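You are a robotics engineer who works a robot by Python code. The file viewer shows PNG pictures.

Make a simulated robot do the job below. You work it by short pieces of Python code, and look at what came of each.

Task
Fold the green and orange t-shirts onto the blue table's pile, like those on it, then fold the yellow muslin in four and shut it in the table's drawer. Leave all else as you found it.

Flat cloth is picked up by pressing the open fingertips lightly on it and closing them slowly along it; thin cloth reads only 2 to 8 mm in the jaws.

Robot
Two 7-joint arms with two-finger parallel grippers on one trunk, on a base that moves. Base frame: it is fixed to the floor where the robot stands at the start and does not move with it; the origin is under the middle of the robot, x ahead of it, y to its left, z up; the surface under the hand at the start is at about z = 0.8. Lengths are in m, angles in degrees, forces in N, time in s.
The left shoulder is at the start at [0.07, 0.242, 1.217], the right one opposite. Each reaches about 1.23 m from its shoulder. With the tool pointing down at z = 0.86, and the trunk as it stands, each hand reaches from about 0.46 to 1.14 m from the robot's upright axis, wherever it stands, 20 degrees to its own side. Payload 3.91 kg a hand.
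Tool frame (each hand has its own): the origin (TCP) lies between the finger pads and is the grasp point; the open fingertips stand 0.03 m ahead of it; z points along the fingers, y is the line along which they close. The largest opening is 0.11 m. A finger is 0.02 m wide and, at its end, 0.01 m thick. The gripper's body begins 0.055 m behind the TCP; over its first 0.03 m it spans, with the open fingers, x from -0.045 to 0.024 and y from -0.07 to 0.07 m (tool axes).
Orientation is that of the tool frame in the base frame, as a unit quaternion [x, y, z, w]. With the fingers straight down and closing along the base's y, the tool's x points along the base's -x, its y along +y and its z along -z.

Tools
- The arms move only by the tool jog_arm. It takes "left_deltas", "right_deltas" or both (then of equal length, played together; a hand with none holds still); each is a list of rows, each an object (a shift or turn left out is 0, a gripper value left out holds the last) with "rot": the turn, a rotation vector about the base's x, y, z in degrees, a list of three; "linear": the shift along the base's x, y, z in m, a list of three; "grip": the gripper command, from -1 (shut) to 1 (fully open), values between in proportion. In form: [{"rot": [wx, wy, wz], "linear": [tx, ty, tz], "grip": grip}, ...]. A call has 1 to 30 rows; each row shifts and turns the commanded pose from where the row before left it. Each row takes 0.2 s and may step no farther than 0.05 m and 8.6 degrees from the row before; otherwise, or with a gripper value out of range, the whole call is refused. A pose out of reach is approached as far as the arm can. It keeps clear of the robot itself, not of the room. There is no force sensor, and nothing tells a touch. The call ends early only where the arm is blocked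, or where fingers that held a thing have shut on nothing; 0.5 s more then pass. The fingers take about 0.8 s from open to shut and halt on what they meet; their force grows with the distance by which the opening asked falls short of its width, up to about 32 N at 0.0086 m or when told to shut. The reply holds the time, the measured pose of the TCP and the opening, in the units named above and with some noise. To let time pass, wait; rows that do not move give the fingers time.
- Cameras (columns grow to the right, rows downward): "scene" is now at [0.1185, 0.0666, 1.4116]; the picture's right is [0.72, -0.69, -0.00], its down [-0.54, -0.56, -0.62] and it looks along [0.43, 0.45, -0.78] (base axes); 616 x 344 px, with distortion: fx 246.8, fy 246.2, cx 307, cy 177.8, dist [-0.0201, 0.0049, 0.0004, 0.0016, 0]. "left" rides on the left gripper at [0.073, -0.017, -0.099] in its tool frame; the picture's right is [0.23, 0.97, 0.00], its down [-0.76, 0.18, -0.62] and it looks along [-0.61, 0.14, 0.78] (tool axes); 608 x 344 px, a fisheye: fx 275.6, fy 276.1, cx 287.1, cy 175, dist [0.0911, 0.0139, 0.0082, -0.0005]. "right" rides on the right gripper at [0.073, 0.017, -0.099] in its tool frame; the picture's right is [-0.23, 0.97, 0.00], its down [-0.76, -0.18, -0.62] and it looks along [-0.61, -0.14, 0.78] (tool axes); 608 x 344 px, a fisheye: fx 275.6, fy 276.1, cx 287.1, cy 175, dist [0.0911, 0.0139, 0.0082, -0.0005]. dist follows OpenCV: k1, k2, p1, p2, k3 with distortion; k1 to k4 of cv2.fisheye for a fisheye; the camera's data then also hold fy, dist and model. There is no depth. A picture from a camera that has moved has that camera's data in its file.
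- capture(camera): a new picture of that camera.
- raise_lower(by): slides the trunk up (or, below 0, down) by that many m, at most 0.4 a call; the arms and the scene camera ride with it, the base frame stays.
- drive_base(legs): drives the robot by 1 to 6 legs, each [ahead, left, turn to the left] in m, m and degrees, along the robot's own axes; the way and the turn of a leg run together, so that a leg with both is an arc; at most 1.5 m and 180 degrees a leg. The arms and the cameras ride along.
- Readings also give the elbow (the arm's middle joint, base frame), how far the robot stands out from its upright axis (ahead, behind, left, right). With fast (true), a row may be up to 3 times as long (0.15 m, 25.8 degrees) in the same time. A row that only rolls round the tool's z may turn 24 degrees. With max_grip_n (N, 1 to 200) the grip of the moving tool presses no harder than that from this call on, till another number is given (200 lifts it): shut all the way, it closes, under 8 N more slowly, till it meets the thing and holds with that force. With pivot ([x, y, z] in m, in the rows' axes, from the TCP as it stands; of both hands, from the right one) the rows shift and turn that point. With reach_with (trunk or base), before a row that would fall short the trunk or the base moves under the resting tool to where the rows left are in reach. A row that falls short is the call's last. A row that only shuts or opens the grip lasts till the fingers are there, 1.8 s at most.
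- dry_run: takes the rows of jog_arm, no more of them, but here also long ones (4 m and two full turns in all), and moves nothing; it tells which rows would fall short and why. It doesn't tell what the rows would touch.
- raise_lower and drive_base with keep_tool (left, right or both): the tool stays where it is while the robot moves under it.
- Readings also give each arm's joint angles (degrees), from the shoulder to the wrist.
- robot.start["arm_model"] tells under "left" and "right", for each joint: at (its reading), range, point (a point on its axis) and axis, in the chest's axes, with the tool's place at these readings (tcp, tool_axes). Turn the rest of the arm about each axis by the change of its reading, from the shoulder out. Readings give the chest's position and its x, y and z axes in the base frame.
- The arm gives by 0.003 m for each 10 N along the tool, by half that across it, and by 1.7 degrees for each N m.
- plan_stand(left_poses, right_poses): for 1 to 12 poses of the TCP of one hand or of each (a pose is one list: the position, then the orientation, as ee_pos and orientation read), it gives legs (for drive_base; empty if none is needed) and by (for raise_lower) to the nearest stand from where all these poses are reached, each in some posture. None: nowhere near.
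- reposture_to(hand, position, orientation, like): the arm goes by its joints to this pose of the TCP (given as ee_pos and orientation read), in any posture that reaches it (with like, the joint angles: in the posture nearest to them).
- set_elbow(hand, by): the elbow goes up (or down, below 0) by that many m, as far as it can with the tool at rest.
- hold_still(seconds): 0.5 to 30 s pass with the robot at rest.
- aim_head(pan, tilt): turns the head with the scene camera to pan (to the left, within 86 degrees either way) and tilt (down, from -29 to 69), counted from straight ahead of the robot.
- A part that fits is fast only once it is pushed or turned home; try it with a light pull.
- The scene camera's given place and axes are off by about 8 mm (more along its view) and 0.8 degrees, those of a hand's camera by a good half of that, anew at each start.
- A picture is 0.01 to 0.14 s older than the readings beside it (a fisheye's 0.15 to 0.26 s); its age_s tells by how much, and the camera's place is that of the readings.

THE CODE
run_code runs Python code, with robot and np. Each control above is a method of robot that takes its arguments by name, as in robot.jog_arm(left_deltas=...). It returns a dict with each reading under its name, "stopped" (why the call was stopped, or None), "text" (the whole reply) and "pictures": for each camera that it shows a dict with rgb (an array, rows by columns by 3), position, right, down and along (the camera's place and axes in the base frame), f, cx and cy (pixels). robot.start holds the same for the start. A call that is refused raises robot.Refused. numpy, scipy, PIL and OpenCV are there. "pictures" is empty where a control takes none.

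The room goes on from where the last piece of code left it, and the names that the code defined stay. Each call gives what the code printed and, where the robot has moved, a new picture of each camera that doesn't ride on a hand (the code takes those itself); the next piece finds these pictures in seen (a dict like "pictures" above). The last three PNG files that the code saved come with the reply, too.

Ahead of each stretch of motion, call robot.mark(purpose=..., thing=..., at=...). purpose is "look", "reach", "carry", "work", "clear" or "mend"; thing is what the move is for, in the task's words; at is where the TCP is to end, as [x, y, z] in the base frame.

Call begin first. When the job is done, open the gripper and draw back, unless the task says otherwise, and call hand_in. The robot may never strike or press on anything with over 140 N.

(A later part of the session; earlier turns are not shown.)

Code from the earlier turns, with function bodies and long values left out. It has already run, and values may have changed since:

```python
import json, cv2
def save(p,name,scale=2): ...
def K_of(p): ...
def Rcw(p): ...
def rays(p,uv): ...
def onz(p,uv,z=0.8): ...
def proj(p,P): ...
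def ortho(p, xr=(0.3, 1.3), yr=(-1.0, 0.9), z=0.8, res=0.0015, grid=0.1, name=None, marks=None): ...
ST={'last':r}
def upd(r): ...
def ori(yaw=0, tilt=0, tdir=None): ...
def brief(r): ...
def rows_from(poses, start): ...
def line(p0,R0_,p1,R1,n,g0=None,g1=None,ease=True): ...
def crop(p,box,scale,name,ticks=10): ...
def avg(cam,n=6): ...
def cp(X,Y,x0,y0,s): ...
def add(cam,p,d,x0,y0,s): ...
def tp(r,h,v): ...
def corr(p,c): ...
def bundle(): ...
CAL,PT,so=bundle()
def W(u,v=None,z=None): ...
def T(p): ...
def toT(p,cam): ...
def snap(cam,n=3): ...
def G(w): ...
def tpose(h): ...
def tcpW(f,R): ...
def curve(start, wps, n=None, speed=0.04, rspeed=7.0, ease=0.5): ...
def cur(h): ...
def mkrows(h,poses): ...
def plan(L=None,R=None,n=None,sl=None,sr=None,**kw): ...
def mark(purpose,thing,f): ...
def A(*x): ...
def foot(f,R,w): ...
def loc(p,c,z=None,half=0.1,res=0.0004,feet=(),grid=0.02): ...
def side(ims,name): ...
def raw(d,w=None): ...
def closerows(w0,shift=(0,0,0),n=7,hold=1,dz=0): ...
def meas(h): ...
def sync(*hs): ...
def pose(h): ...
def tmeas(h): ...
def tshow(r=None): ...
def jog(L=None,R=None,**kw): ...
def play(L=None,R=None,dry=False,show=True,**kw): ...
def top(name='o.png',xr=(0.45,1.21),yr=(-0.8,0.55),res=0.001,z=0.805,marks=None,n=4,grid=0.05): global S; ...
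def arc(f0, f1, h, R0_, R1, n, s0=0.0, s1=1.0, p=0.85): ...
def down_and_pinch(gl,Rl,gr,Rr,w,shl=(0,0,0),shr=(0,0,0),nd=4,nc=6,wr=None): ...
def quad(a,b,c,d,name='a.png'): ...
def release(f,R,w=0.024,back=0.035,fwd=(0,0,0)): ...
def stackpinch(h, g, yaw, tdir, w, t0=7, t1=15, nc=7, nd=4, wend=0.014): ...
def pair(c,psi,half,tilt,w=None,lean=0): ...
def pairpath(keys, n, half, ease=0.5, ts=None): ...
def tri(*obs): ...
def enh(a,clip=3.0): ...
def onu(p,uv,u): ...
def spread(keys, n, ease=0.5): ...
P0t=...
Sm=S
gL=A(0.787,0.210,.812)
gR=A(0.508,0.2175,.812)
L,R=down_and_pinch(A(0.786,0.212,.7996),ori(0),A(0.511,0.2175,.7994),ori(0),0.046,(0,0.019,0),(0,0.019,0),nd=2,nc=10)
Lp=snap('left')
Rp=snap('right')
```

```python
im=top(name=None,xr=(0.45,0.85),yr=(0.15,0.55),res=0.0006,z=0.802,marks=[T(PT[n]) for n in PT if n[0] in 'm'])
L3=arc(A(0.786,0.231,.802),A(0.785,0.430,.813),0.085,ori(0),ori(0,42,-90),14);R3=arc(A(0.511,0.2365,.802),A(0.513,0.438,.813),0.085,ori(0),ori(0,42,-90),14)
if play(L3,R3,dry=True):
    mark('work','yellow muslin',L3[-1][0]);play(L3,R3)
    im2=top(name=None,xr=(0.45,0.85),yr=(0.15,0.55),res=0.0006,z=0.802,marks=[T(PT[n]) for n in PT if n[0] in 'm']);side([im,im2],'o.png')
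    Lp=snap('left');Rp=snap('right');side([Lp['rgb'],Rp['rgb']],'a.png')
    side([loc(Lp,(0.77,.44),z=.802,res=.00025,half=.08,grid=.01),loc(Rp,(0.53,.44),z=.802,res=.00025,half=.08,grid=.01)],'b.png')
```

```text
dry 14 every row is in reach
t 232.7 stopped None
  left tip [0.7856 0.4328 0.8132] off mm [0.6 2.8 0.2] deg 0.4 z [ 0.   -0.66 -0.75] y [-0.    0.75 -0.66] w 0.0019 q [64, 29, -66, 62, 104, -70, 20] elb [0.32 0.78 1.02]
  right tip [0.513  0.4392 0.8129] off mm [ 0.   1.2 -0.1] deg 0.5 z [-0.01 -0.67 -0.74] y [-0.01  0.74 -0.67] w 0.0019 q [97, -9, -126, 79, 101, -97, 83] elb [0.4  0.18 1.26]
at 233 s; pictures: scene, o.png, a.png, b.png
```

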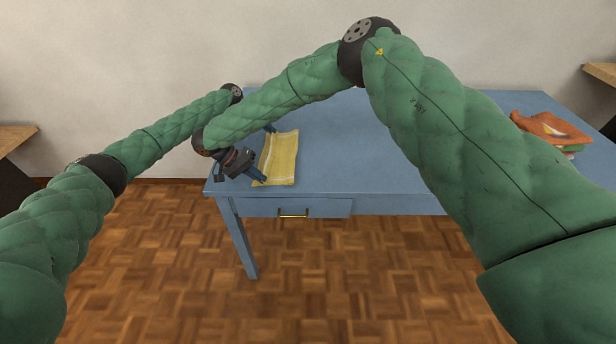

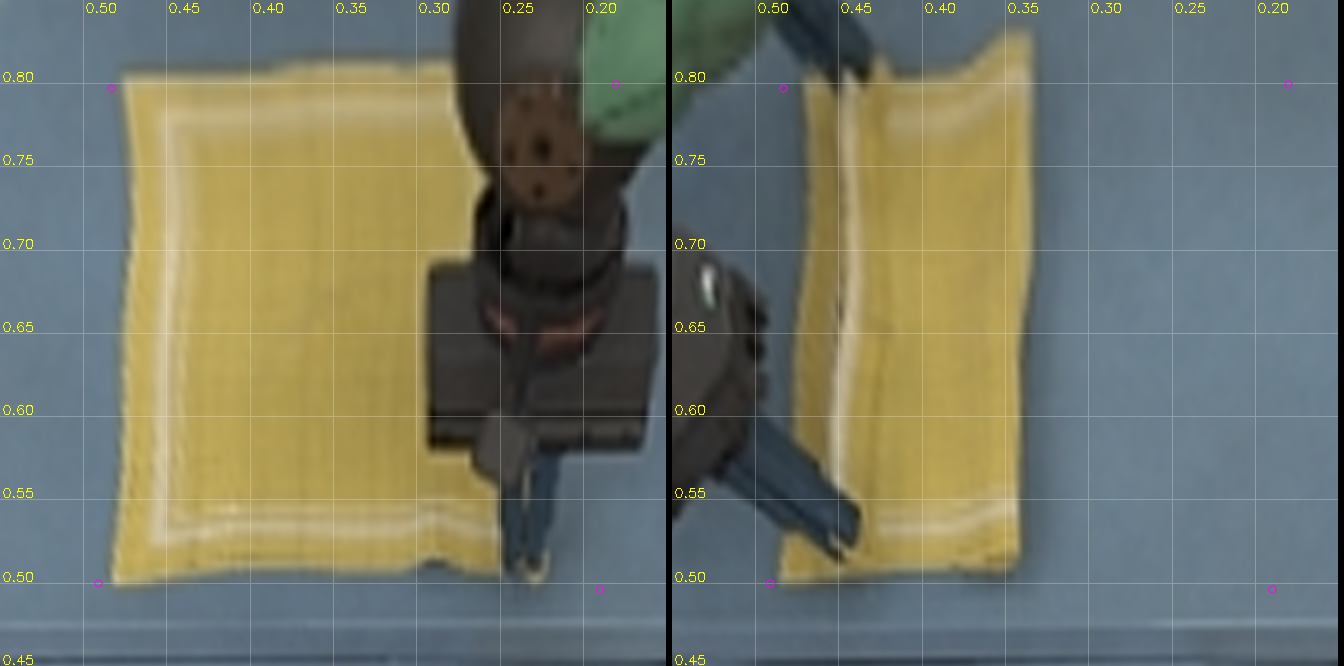

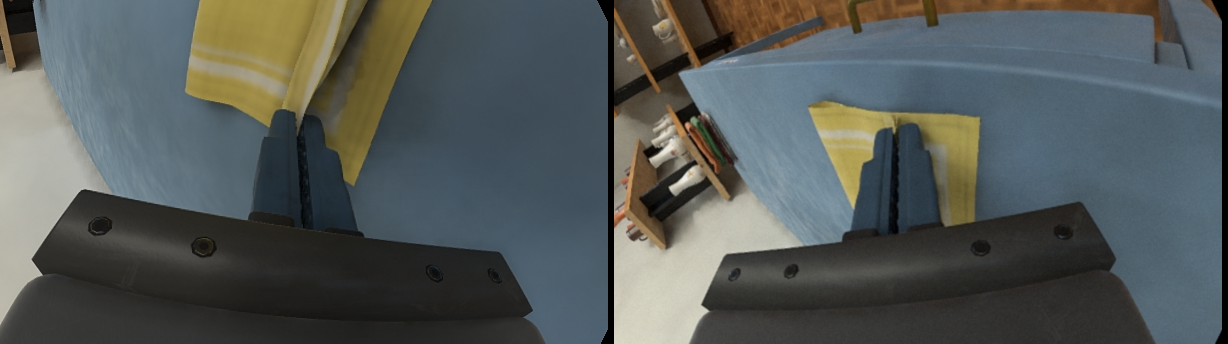

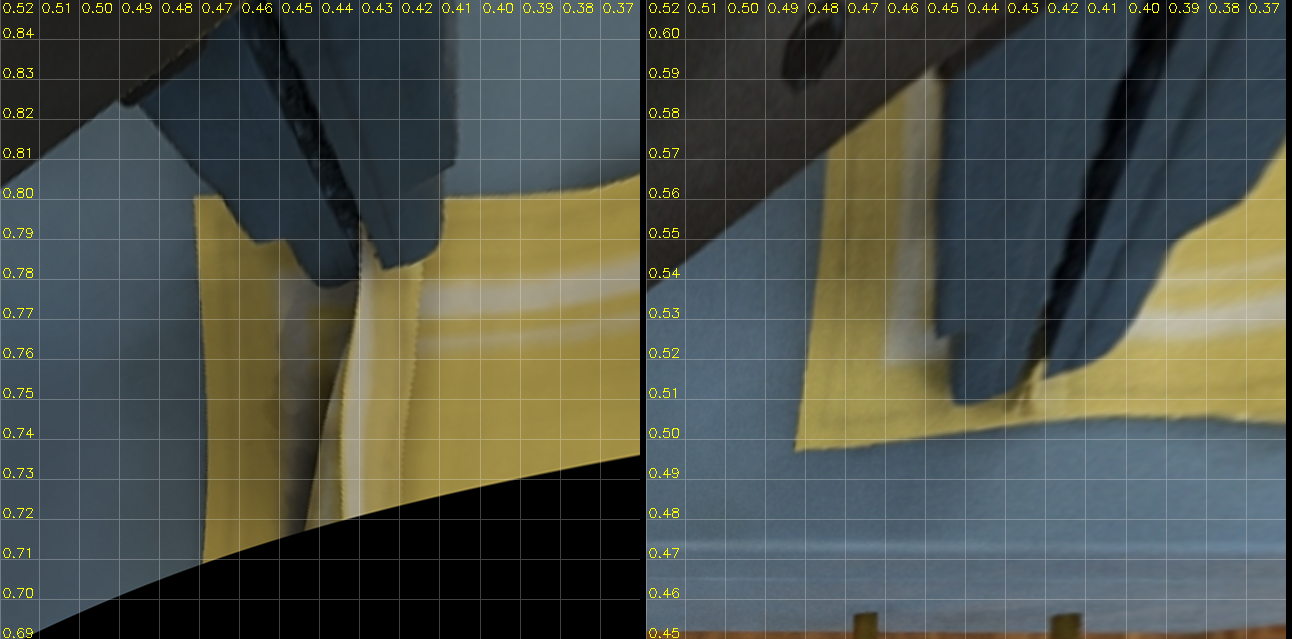

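```python
fl,Rl,_=cur('left');fr,Rr,_=cur('right')
dl=A(0,-0.004,0);dr=A(0,-0.002,0)
L=[(fl+dl,Rl,None)]+release(fl+dl,Rl,w=.036,back=.045,fwd=(0,.012,0));R=[(fr+dr,Rr,None)]+release(fr+dr,Rr,w=.036,back=.045,fwd=(0,.012,0))
mark('clear','yellow muslin',L[-1][0]);play(L,R)
top(xr=(0.45,0.85),yr=(0.25,0.55),res=0.0006,z=0.802)
Lp=snap('left');Rp=snap('right');side([Lp['rgb'],Rp['rgb']],'a.png')
side([loc(Lp,(0.76,.42),z=.803,res=.0003,half=.09,grid=.01),loc(Rp,(0.54,.42),z=.803,res=.0003,half=.09,grid=.01)],'b.png')
```

```text
t 234.4 stopped None
  left tip [0.7852 0.4702 0.8564] off mm [0.2 2.  0.3] deg 0.4 z [ 0.   -0.67 -0.75] y [-0.    0.75 -0.67] w 0.036 q [66, 32, -65, 64, 105, -73, 21] elb [0.31 0.8  1.04]
  right tip [0.5123 0.48   0.8565] off mm [-0.7  1.9  0.4] deg 0.5 z [-0.01 -0.67 -0.74] y [-0.    0.74 -0.67] w 0.036 q [99, -12, -124, 76, 103, -100, 82] elb [0.4  0.2  1.28]
at 234 s; pictures: scene, o.png, a.png, b.png
```

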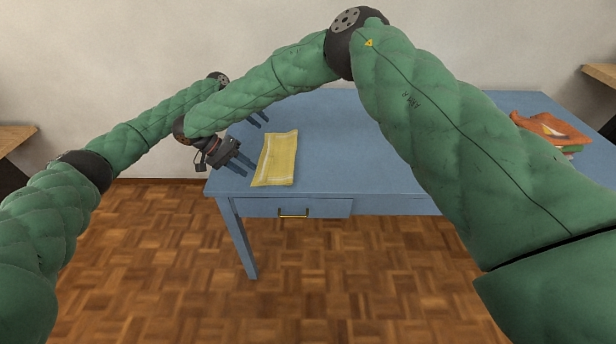

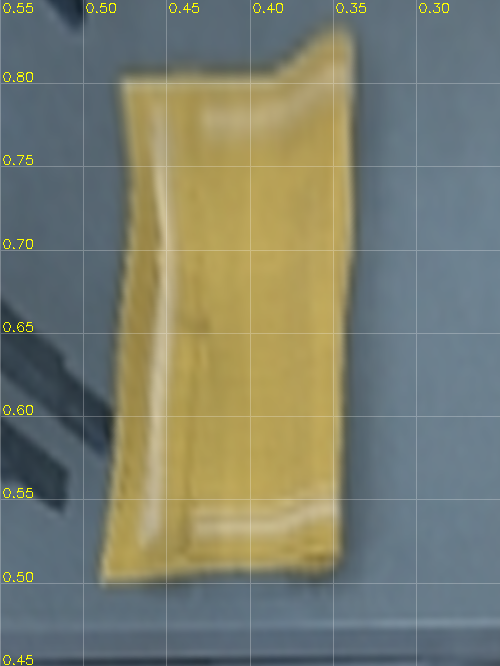

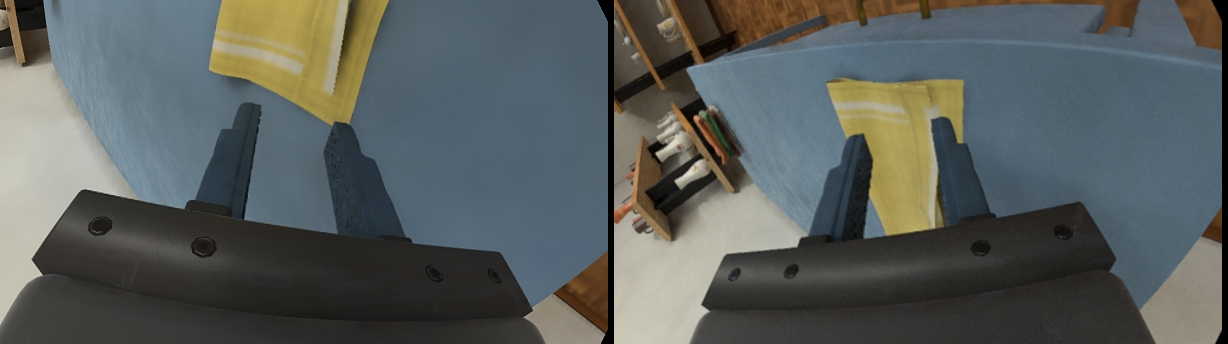

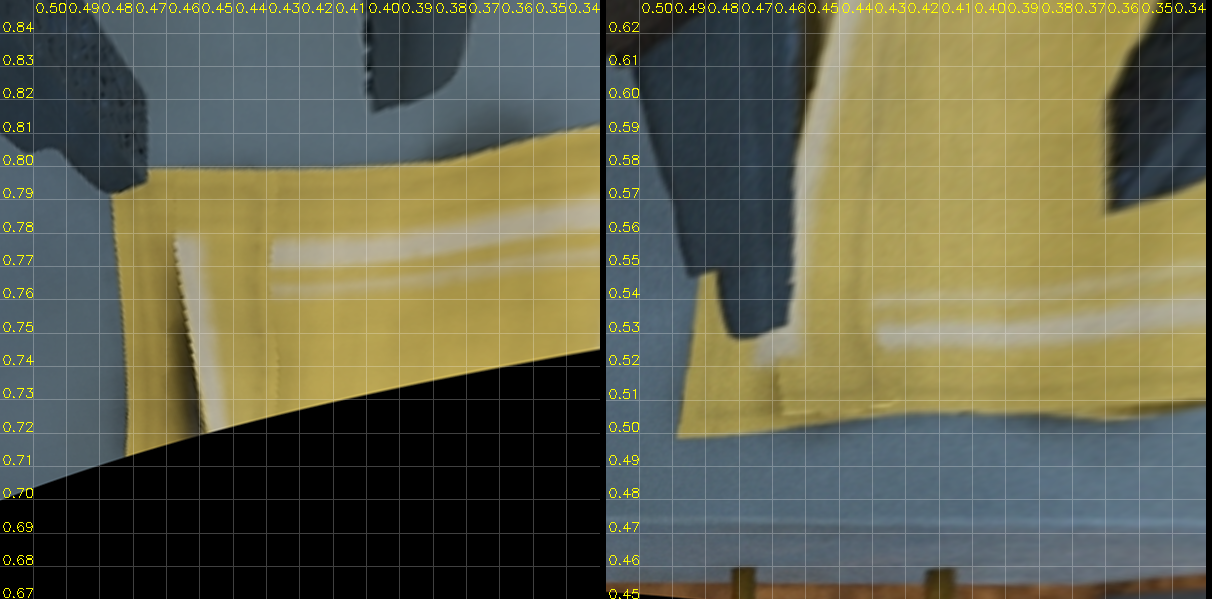

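```python
gL=A(0.785,0.360,.845);gR=A(0.524,0.366,.845)
L,R=plan([(A(0.785,0.42,.87),ori(0,20,-90),None),(gL,ori(0),.046)],[(A(0.518,0.43,.87),ori(0,20,-90),None),(gR,ori(0),.046)])
if play(L,R,dry=True):
    mark('mend','yellow muslin',gL);play(L,R)
    Lp=snap('left');Rp=snap('right');side([Lp['rgb'],Rp['rgb']],'a.png')
    side([loc(Lp,(0.78,.38),z=.804,feet=[foot(gL,ori(0),.046)],res=.0003,half=.09,grid=.01),loc(Rp,(0.54,.38),z=.804,feet=[foot(gR,ori(0),.046)],res=.0003,half=.09,grid=.01)],'b.png')
```

```text
dry 7 every row is in reach
t 236.3 stopped None
  left tip [0.7855 0.362  0.8455] off mm [0.5 2.  0.5] deg 0.3 z [-0.  0. -1.] y [0. 1. 0.] w 0.046 q [79, 18, -86, 62, 80, -86, 44] elb [0.39 0.68 1.12]
  right tip [0.5235 0.3675 0.8452] off mm [-0.5  1.5  0.2] deg 0.2 z [-0.  0. -1.] y [-0.  1.  0.] w 0.046 q [98, 18, -115, 101, 93, -66, 81] elb [ 0.4  -0.08  1.27]
at 236 s; pictures: scene, a.png, b.png
```

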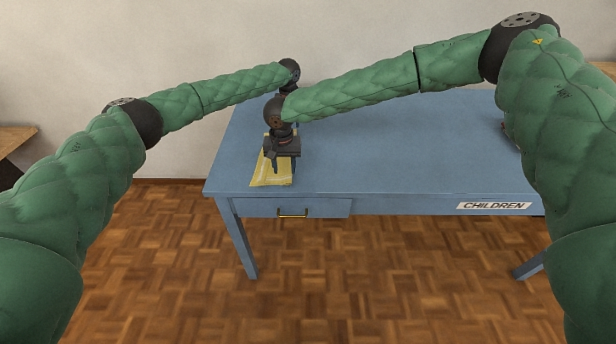

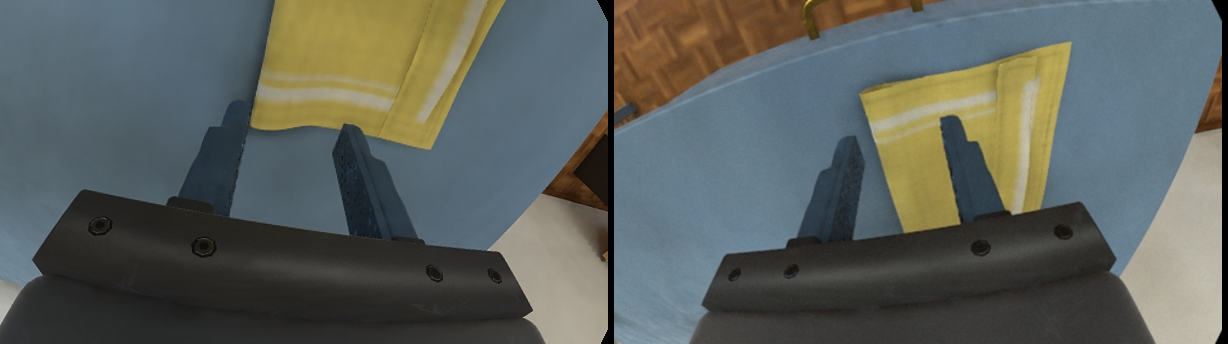

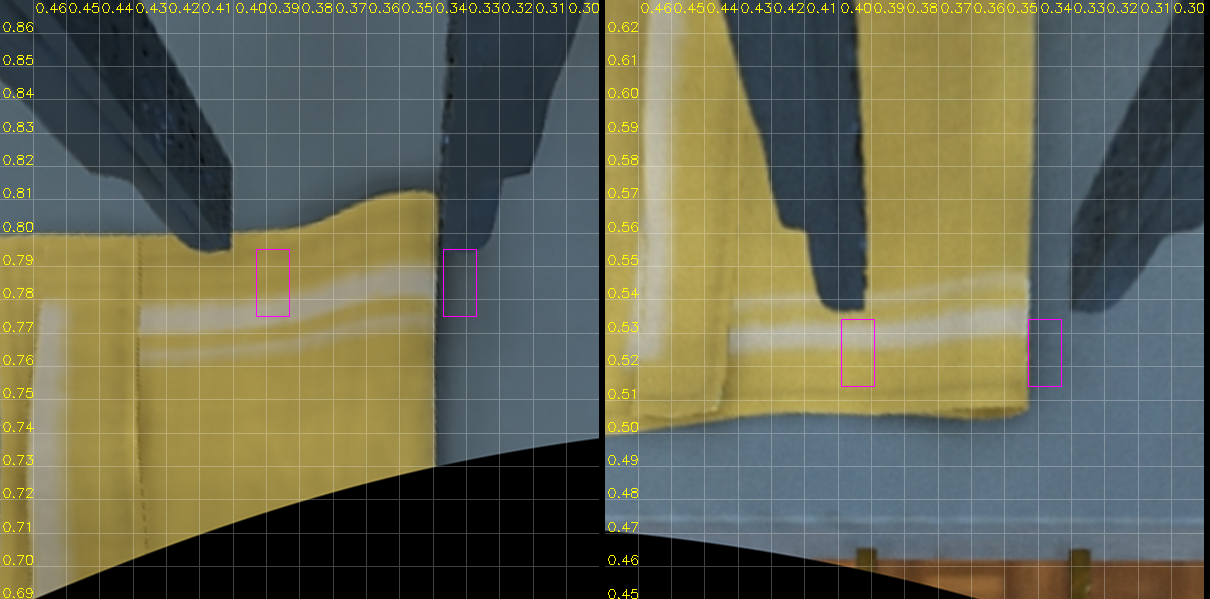

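```python
L,R=down_and_pinch(A(0.785,0.352,.8002),ori(0),A(0.522,0.356,.7998),ori(0),0.036,(0,0.014,0),(0,0.014,0),nd=4,nc=8)
play(L,R)
Lp=snap('left');Rp=snap('right')
ok=min(ST['last']['left_grip_width'],ST['last']['right_grip_width'])>0.001
if ok:
    L,R=plan([(A(0.785,0.385,.88),ori(0),None),(A(0.785,0.43,.965),ori(0,8,-90),None)],[(A(0.522,0.389,.88),ori(0),None),(A(0.522,0.434,.965),ori(0,8,-90),None)],n=7)
    if play(L,R,dry=True):
        play(L,R)
Lp2=snap('left');Rp2=snap('right');quad(Lp,Rp,Lp2,Rp2)
S=snap('scene',6);crop(S,(210,80,330,200),8,'c.png')
```

```text
t 239.4 stopped None
  left tip [0.7856 0.3666 0.8024] off mm [0.6 0.6 2.2] deg 0.3 z [ 0.  0. -1.] y [0. 1. 0.] w 0.0024 q [76, 18, -86, 60, 78, -83, 42] elb [0.38 0.67 1.1 ]
  right tip [0.5219 0.3707 0.8016] off mm [-0.1  0.7  1.8] deg 0.3 z [-0. -0. -1.] y [ 0.  1. -0.] w 0.0114 q [95, 17, -117, 99, 90, -64, 82] elb [ 0.41 -0.07  1.25]
dry 7 every row is in reach
t 241.3 stopped None
  left tip [0.7855 0.4322 0.9653] off mm [0.5 2.2 0.3] deg 0.4 z [ 0.   -0.13 -0.99] y [ 0.    0.99 -0.13] w 0.0024 q [83, 27, -80, 68, 87, -89, 40] elb [0.37 0.75 1.16]
  right tip [0.5217 0.4357 0.965 ] off mm [-0.3  1.7 -0. ] deg 0.3 z [-0.   -0.14 -0.99] y [ 0.    0.99 -0.14] w 0.0111 q [105, 10, -111, 96, 102, -79, 82] elb [ 0.4  -0.    1.35]
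at 244 s; pictures: scene, a.png, c.png
```

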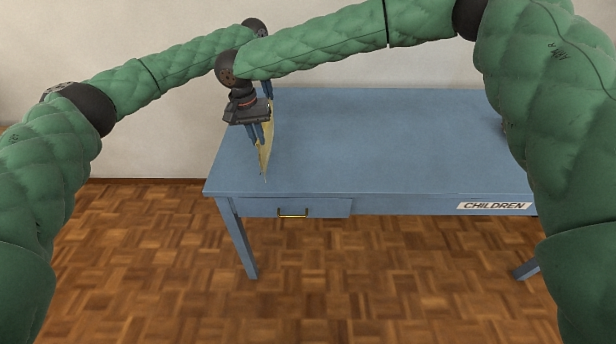

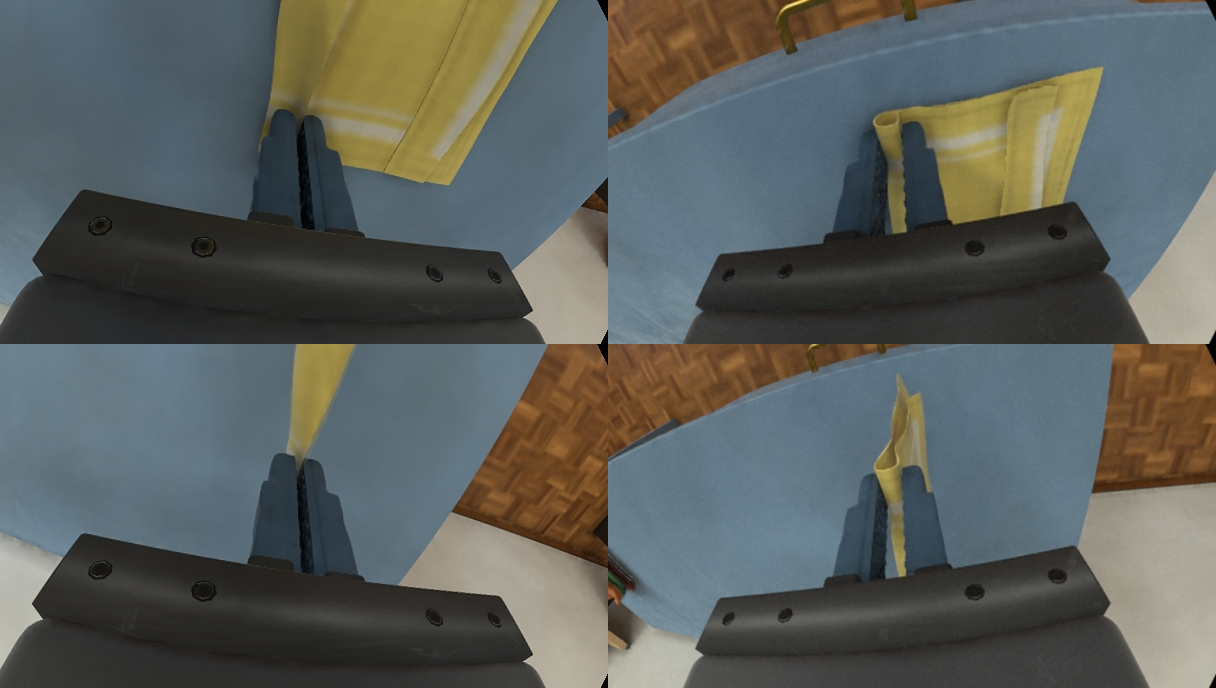

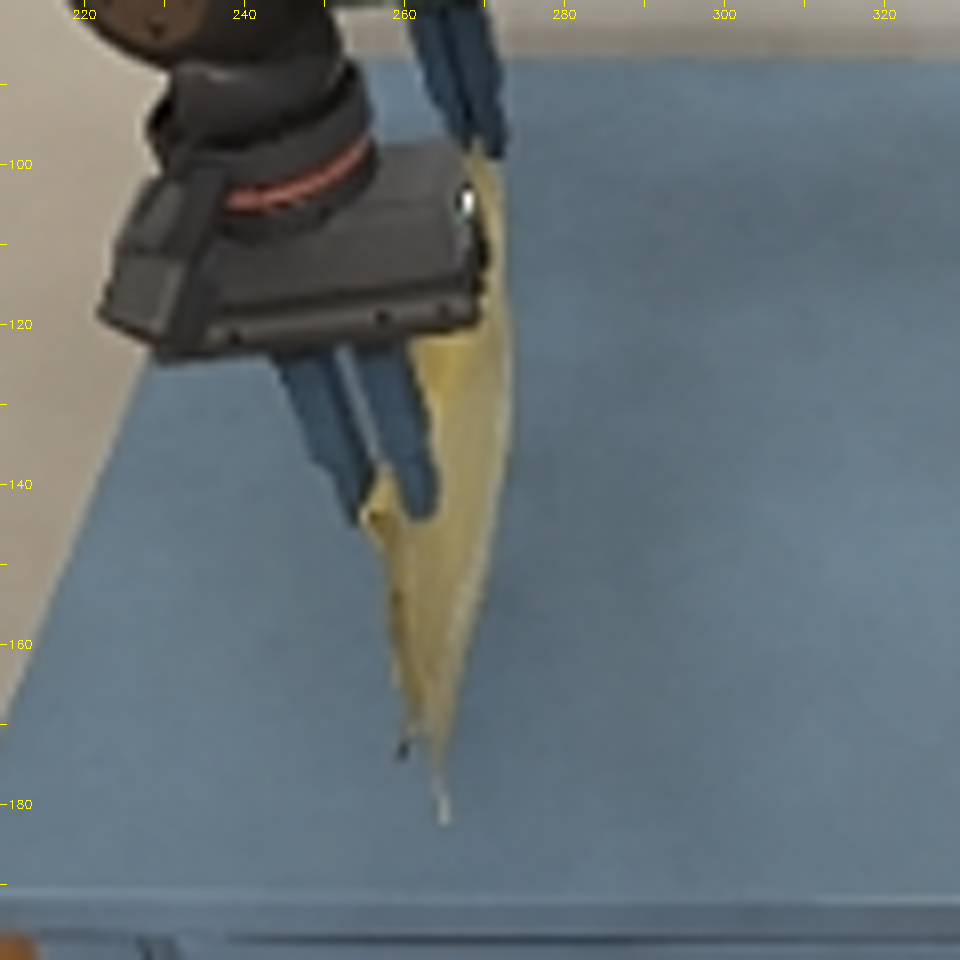

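```python
Rp=snap('right',10);crop(enh(Rp['rgb'],2),(235,15,345,185),6,'a.png');S=snap('scene',12);crop(S,(240,120,290,195),13,'c.png')
Lp=snap('left',10);crop(enh(Lp['rgb'],2),(250,0,380,140),5,'b.png')
```

```text
at 244 s; pictures: a.png, c.png, b.png
```

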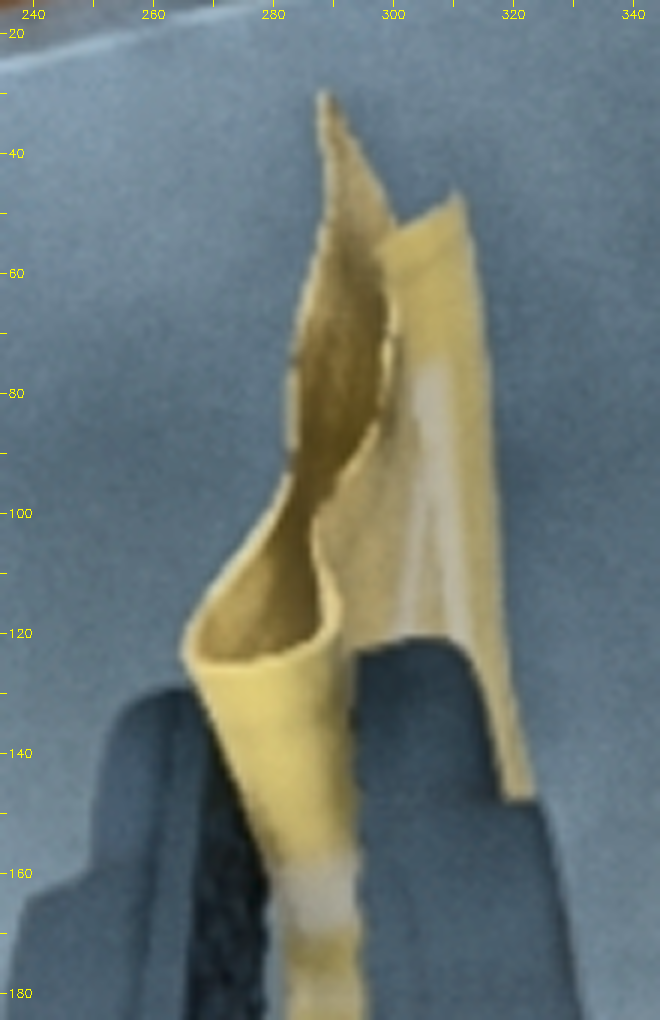

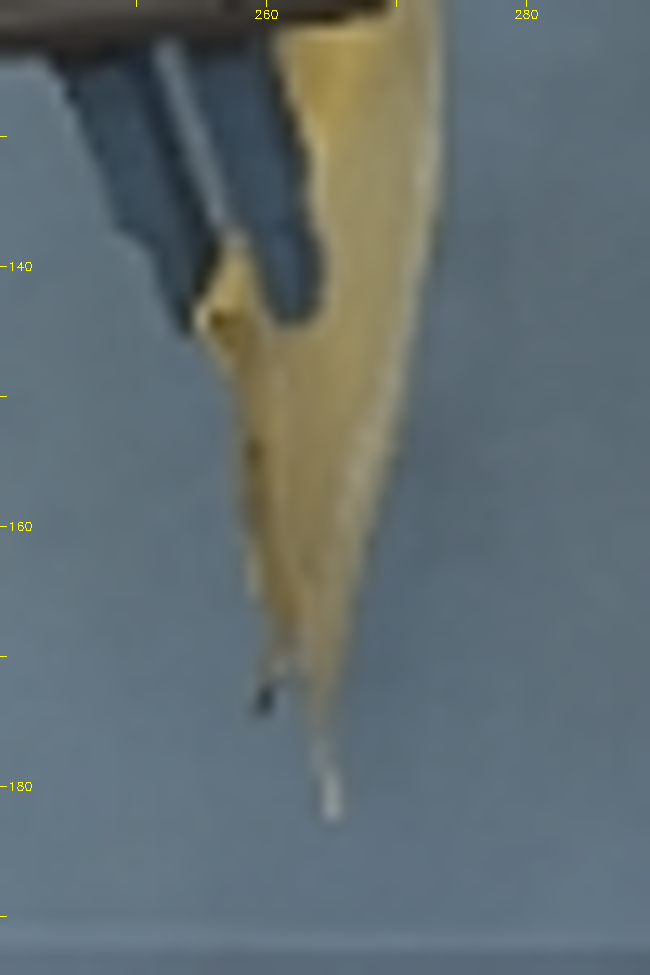

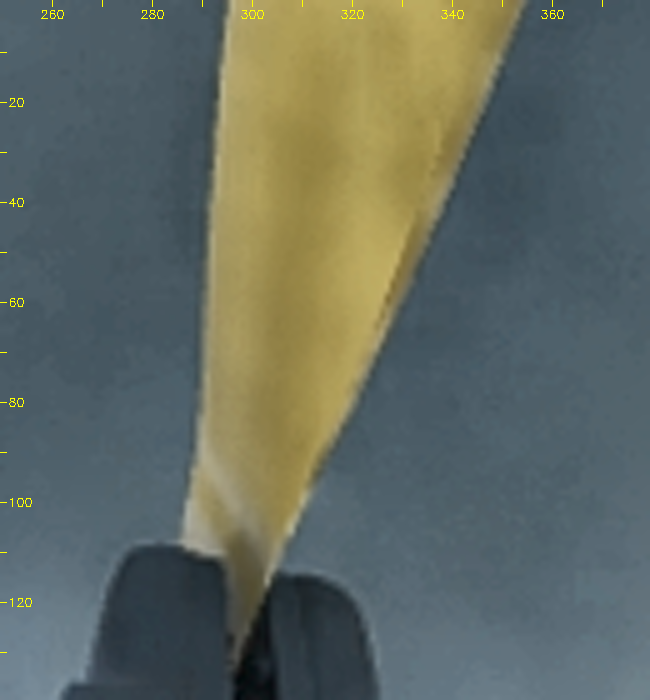

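```python
print('top layer corner',tri((Rp,(311,47)),(S,(259.8,174.3))),'bottom layer corner',tri((Rp,(288.5,30)),(S,(265,182.5))))
```

```text
top layer corner (array([0.5007, 0.446 , 0.8577]), [0.9, 0.9]) bottom layer corner (array([0.4858, 0.4286, 0.8362]), [0.7, 0.7])
at 244 s; pictures: none, as the robot has not moved
```

```python
def both(keys,ul,ur,dv=0.004):
    return [(A(ul,v,z),ori(0,t,90),None) for v,z,t in keys],[(A(ur,v+dv,z),ori(0,t,90),None) for v,z,t in keys]
a,b=both([(0.42,0.935,0),(0.36,0.888,14),(0.295,0.813,28)],0.787,0.524)
L,R=plan(a,b,n=10)
if play(L,R,dry=True):
    mark('work','yellow muslin',L[-1][0]);play(L,R)
    top(xr=(0.45,0.85),yr=(0.2,0.5),res=0.0006,z=0.802)
    Lp=snap('left');Rp=snap('right');side([Lp['rgb'],Rp['rgb']],'a.png')
    side([loc(Lp,(0.76,.36),z=.803,res=.0003,half=.09,grid=.01),loc(Rp,(0.54,.36),z=.803,res=.0003,half=.09,grid=.01)],'b.png')
```

```text
dry 10 every row is in reach
t 247.1 stopped None
  left tip [0.7873 0.2951 0.8141] off mm [0.3 0.1 1.1] deg 0.2 z [-0.    0.47 -0.88] y [-0.    0.88  0.47] w 0.0022 q [81, 1, -98, 46, 69, -98, 46] elb [0.41 0.52 1.13]
  right tip [0.5238 0.2997 0.8137] off mm [-0.2  0.7  0.7] deg 0.2 z [-0.    0.47 -0.88] y [0.   0.88 0.47] w 0.0112 q [88, 37, -109, 107, 93, -44, 66] elb [ 0.34 -0.24  1.19]
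at 247 s; pictures: scene, o.png, a.png, b.png
```

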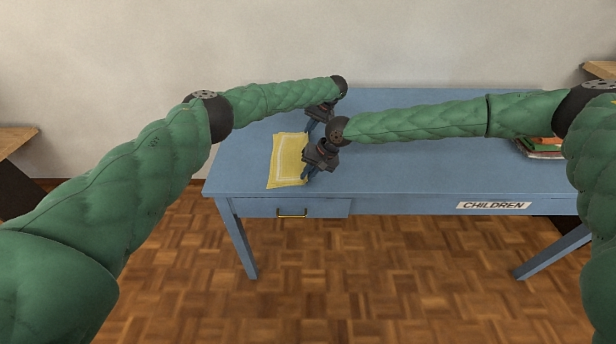

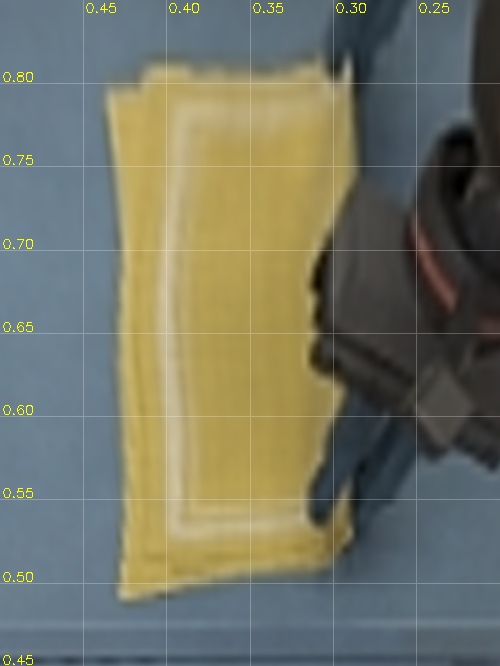

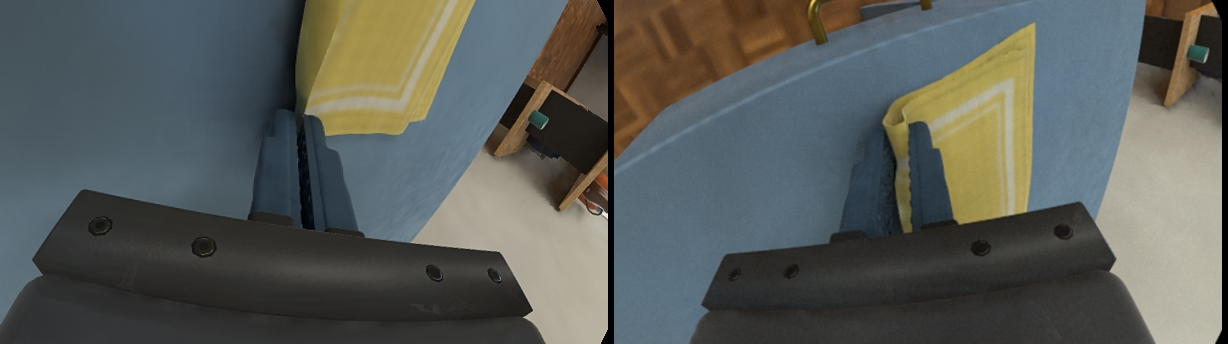

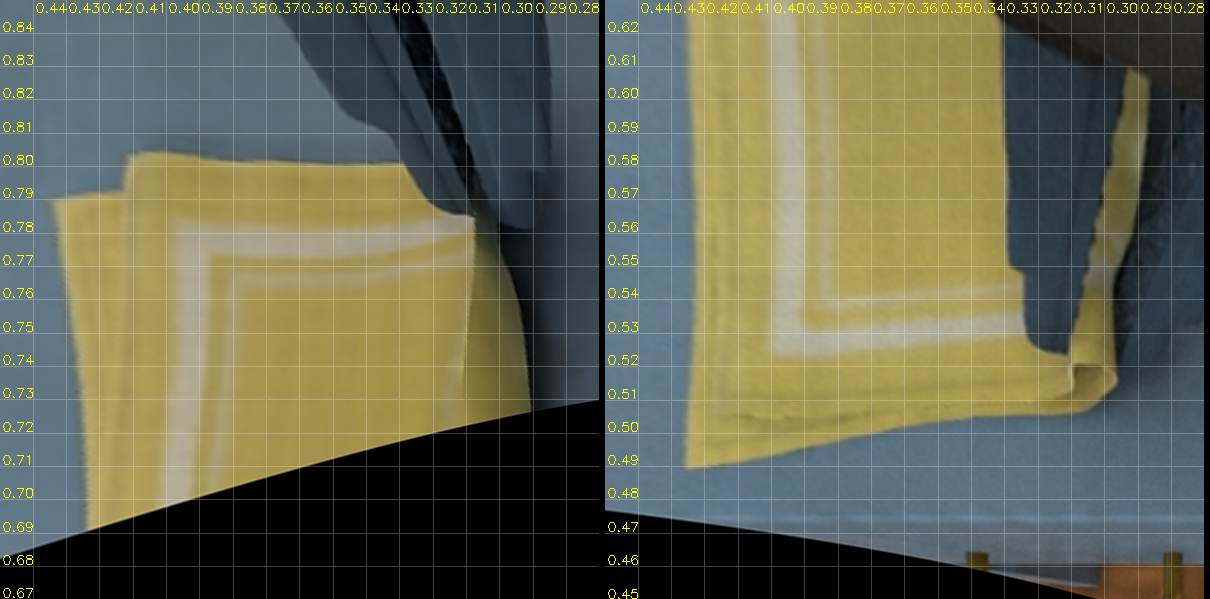

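```python
fl,Rl,_=cur('left');fr,Rr,_=cur('right')
L=release(fl,Rl,w=.026,back=.04,fwd=(0,-.006,0));R=release(fr,Rr,w=.032,back=.04,fwd=(0,-.006,0))
Rh=ori(90,68,0)
L2,R2=plan([(A(0.74,0.36,0.91),ori(-30,10,90),None),(A(0.65,0.46,0.92),ori(-90),.046)],[(A(0.44,0.29,0.88),ori(35,25,30),None),(A(0.385,0.34,0.78),ori(80,55,0),None),(A(0.405,0.353,0.718),Rh,.04)],sl=L[-1],sr=R[-1],rspeed=8)
print(len(L2))
play(L+L2,R+R2,dry=True)
# long rows for the pull
fin=[(A(0.46,0.353,0.695),Rh,None)]+[(A(0.46-d,0.353,0.695),Rh,None) for d in (0.1,0.2,0.25,0.3,0.33)]
rows=mkrows('right',(R+R2)[::2]+fin);print(len(rows),robot.dry_run(right_deltas=rows)['text'])
```

```text
18
dry 23 every row is in reach
18 every row is in reach
at 247 s; pictures: scene
```

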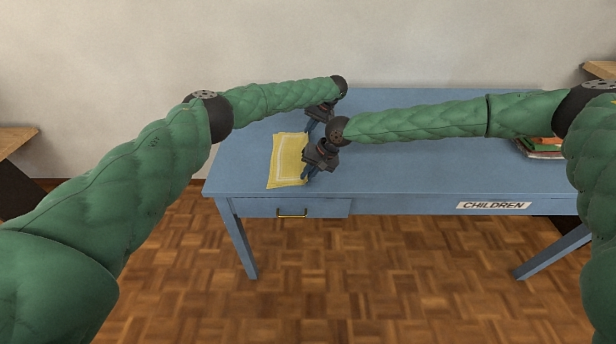

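```python
mark('clear','yellow muslin',L[-1][0]);play(L,R,show=False)
mark('reach',"the table's drawer",R2[-1][0]);play(L2,R2)
top(xr=(0.45,0.85),yr=(0.2,0.5),res=0.0006,z=0.802)
Lp=snap('left');Rp=snap('right',5);side([Lp['rgb'],Rp['rgb']],'a.png');save(Rp,'b.png',2)
```

```text
t 254.1 stopped None
  left tip [0.65   0.4613 0.92  ] off mm [0.  1.3 0. ] deg 0.3 z [ 0.01 -0.   -1.  ] y [ 1.   -0.    0.01] w 0.0464 q [84, 38, -89, 93, 84, -87, -35] elb [0.32 0.85 1.17]
  right tip [0.4049 0.3537 0.7177] off mm [-0.1  0.7 -0.3] deg 0.1 z [ 0.93 -0.   -0.37] y [-0.37 -0.   -0.93] w 0.0402 q [83, 5, -139, 118, 6, -104, 51] elb [0.41 0.04 1.12]
at 254 s; pictures: scene, o.png, a.png, b.png
```

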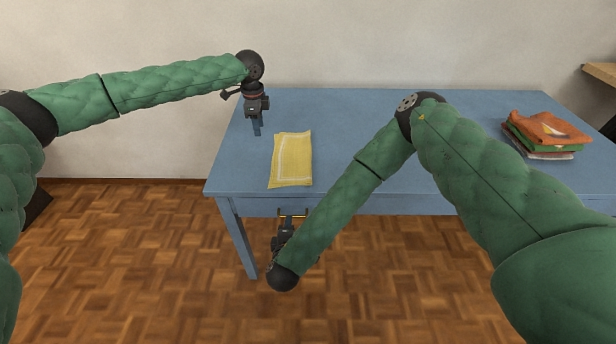

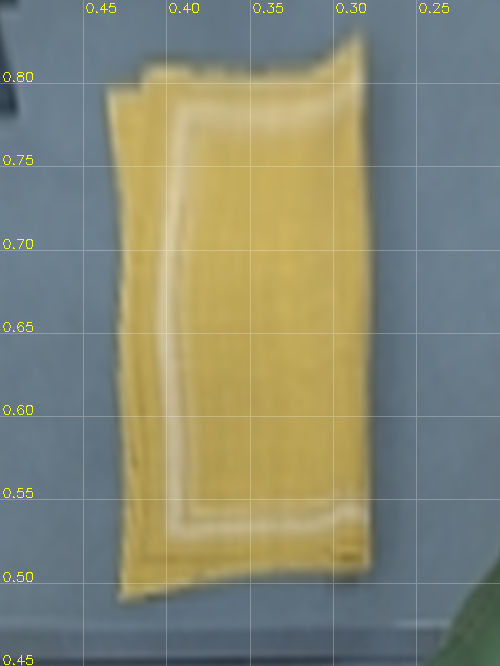

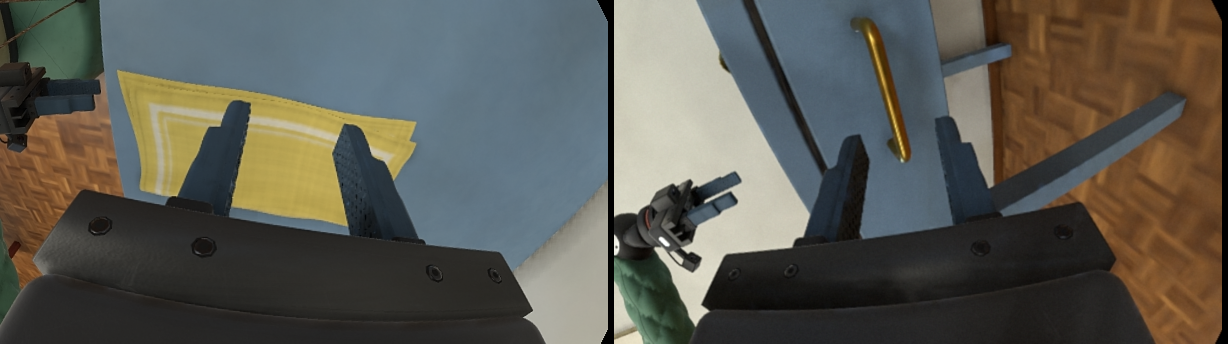

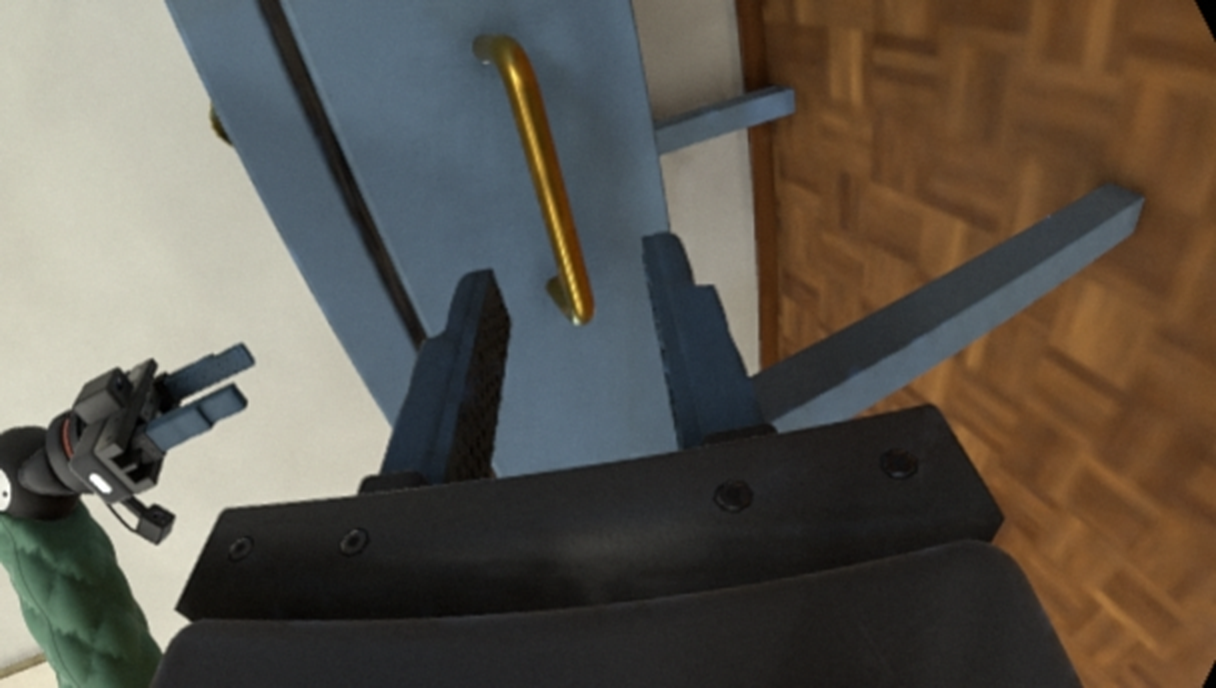

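```python
crop(Sm,(225,185,365,228),9,'a.png')
def uzline(obs):
    # a line along v seen at these pixels: least squares (u,z)
    M=[];b=[]
    for p,uv in obs:
        d=rays(p,uv)[0];n=A(d[2],-d[0]);n/=np.linalg.norm(n);M.append(n);b.append(n@p['position'][[0,2]])
    x,res,_,_=np.linalg.lstsq(np.array(M),np.array(b),rcond=None);return x.round(4),((np.array(M)@x-b)*1000).round(1)
col=Sm['rgb'][208:223,286:299].astype(float);y=(col[...,0]-col[...,2]).mean(1);print(np.c_[np.arange(208,223),y.round()].T)
print('bar',uzline([(Rp,(263,52)),(Rp,(287,140)),(Sm,(292,215.5)),(P0t,(279,207.5))]))
print('posts',tri((Rp,(242,25)),(Sm,(306.5,209)),(P0t,(296,206.5))),tri((Rp,(278,143.5)),(Sm,(278.5,209)),(P0t,(272.5,193))))
print('front bottom',uzline([(Rp,(319,20)),(Rp,(331,100)),(Sm,(320,217.5))]),'front top',uzline([(Rp,(147,10)),(Rp,(185,90)),(Sm,(320,199.5))]))
```

```text
[[208. 209. 210. 211. 212. 213. 214. 215. 216. 217. 218. 219. 220. 221.
  222.]
 [-26. -26. -26. -25. -24. -18.   3.  46.  81.  81.  74.  69.  70.  72.
   74.]]
bar (array([0.444 , 0.7082]), array([-0.4,  0. ,  1.5, -1.2]))
posts (array([0.4744, 0.2958, 0.7099]), [0.7, 2.6, 2.9]) (array([0.4751, 0.3957, 0.7093]), [1.0, 2.8, 3.5])
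front bottom (array([0.4761, 0.6523]), array([-0.9,  0.9,  0. ])) front top (array([0.4748, 0.7626]), array([ 1.3, -1.3,  0. ]))
at 254 s; pictures: a.png
```

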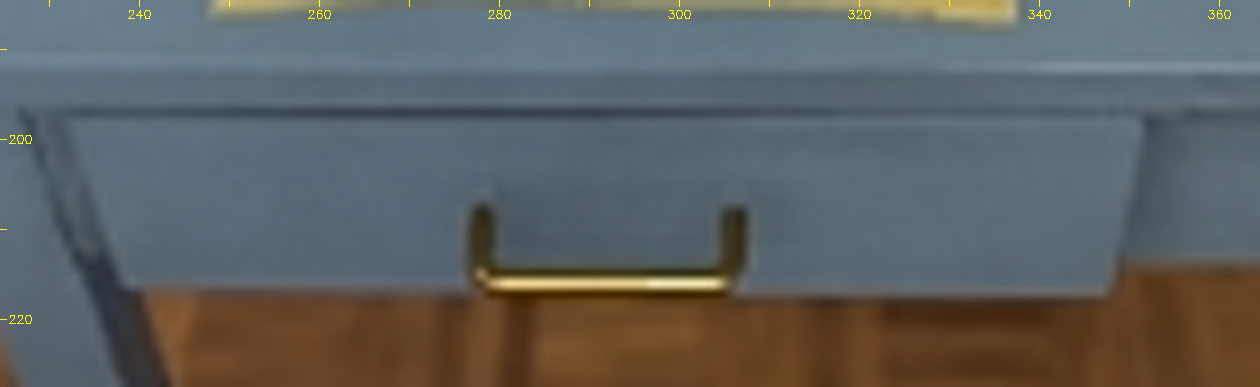

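```python
g=A(0.460,0.347,0.7015)
_,R=plan(None,[(A(0.435,0.348,0.711),Rh,.03),(g,Rh,None)],n=4)
R+=[(g,Rh,w) for w in (.02,.01,0,0,0)]
R+=[(g-[d,0,0],Rh,None) for d in (.003,.008,.015)]
mark('work',"the table's drawer",g-[.27,0,0]);play(None,R)
Rp=snap('right');save(Rp,'b.png',2)
```

```text
t 257.6 stopped None
  left tip [0.6502 0.4616 0.9202] off mm [0.2 1.6 0.2] deg 0.3 z [ 0.01 -0.   -1.  ] y [ 1.   -0.    0.01] w 0.0464 q [84, 38, -89, 93, 84, -87, -35] elb [0.32 0.85 1.18]
  right tip [0.4476 0.3475 0.7005] off mm [ 2.6  0.5 -1. ] deg 0.4 z [ 0.93 -0.01 -0.37] y [-0.37 -0.   -0.93] w 0.0097 q [72, 16, -126, 114, -6, -99, 34] elb [ 0.38 -0.06  1.04]
at 258 s; pictures: scene, b.png
```

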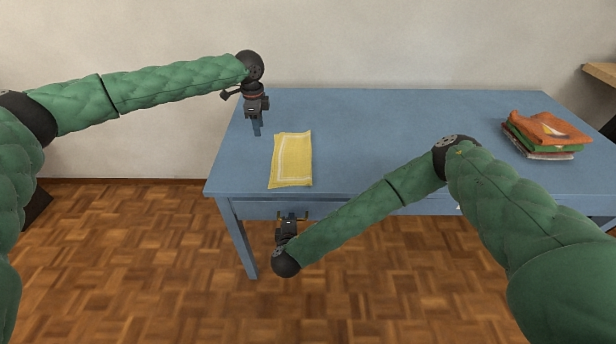

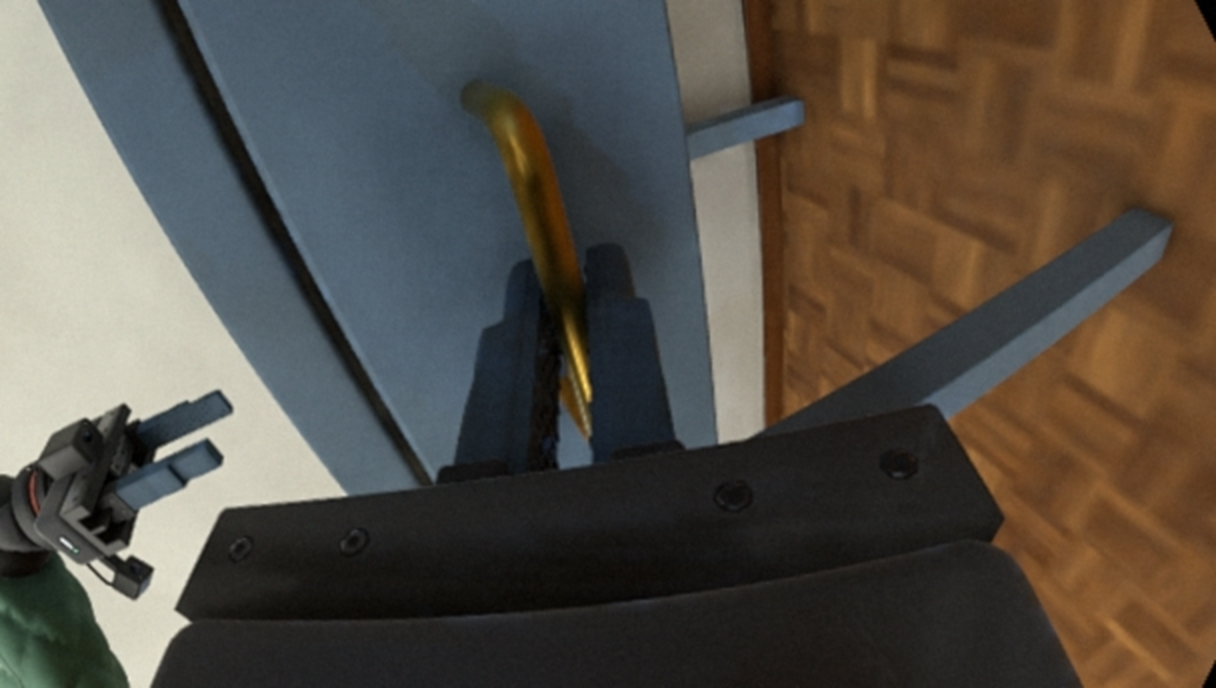

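```python
f,_,_=cur('right')
R=line(f,Rh,A(0.27,0.347,0.7015),Rh,9)
if play(None,R,dry=True):
    play(None,R)
S=snap('scene',4);crop(S,(180,160,420,320),5,'c.png')
```

```text
dry 9 every row is in reach
t 259.8 stopped None
  left tip [0.6499 0.4612 0.92  ] off mm [-0.1  1.2  0. ] deg 0.3 z [ 0.01 -0.   -1.  ] y [ 1.   -0.    0.01] w 0.0464 q [84, 38, -89, 93, 84, -87, -36] elb [0.32 0.85 1.17]
  right tip [0.2719 0.3473 0.7006] off mm [ 1.9  0.3 -0.9] deg 0.5 z [ 0.93 -0.01 -0.37] y [-0.37 -0.   -0.93] w 0.0097 q [46, 22, -113, 124, -31, -111, 13] elb [ 0.24 -0.12  0.85]
at 260 s; pictures: scene, c.png
```

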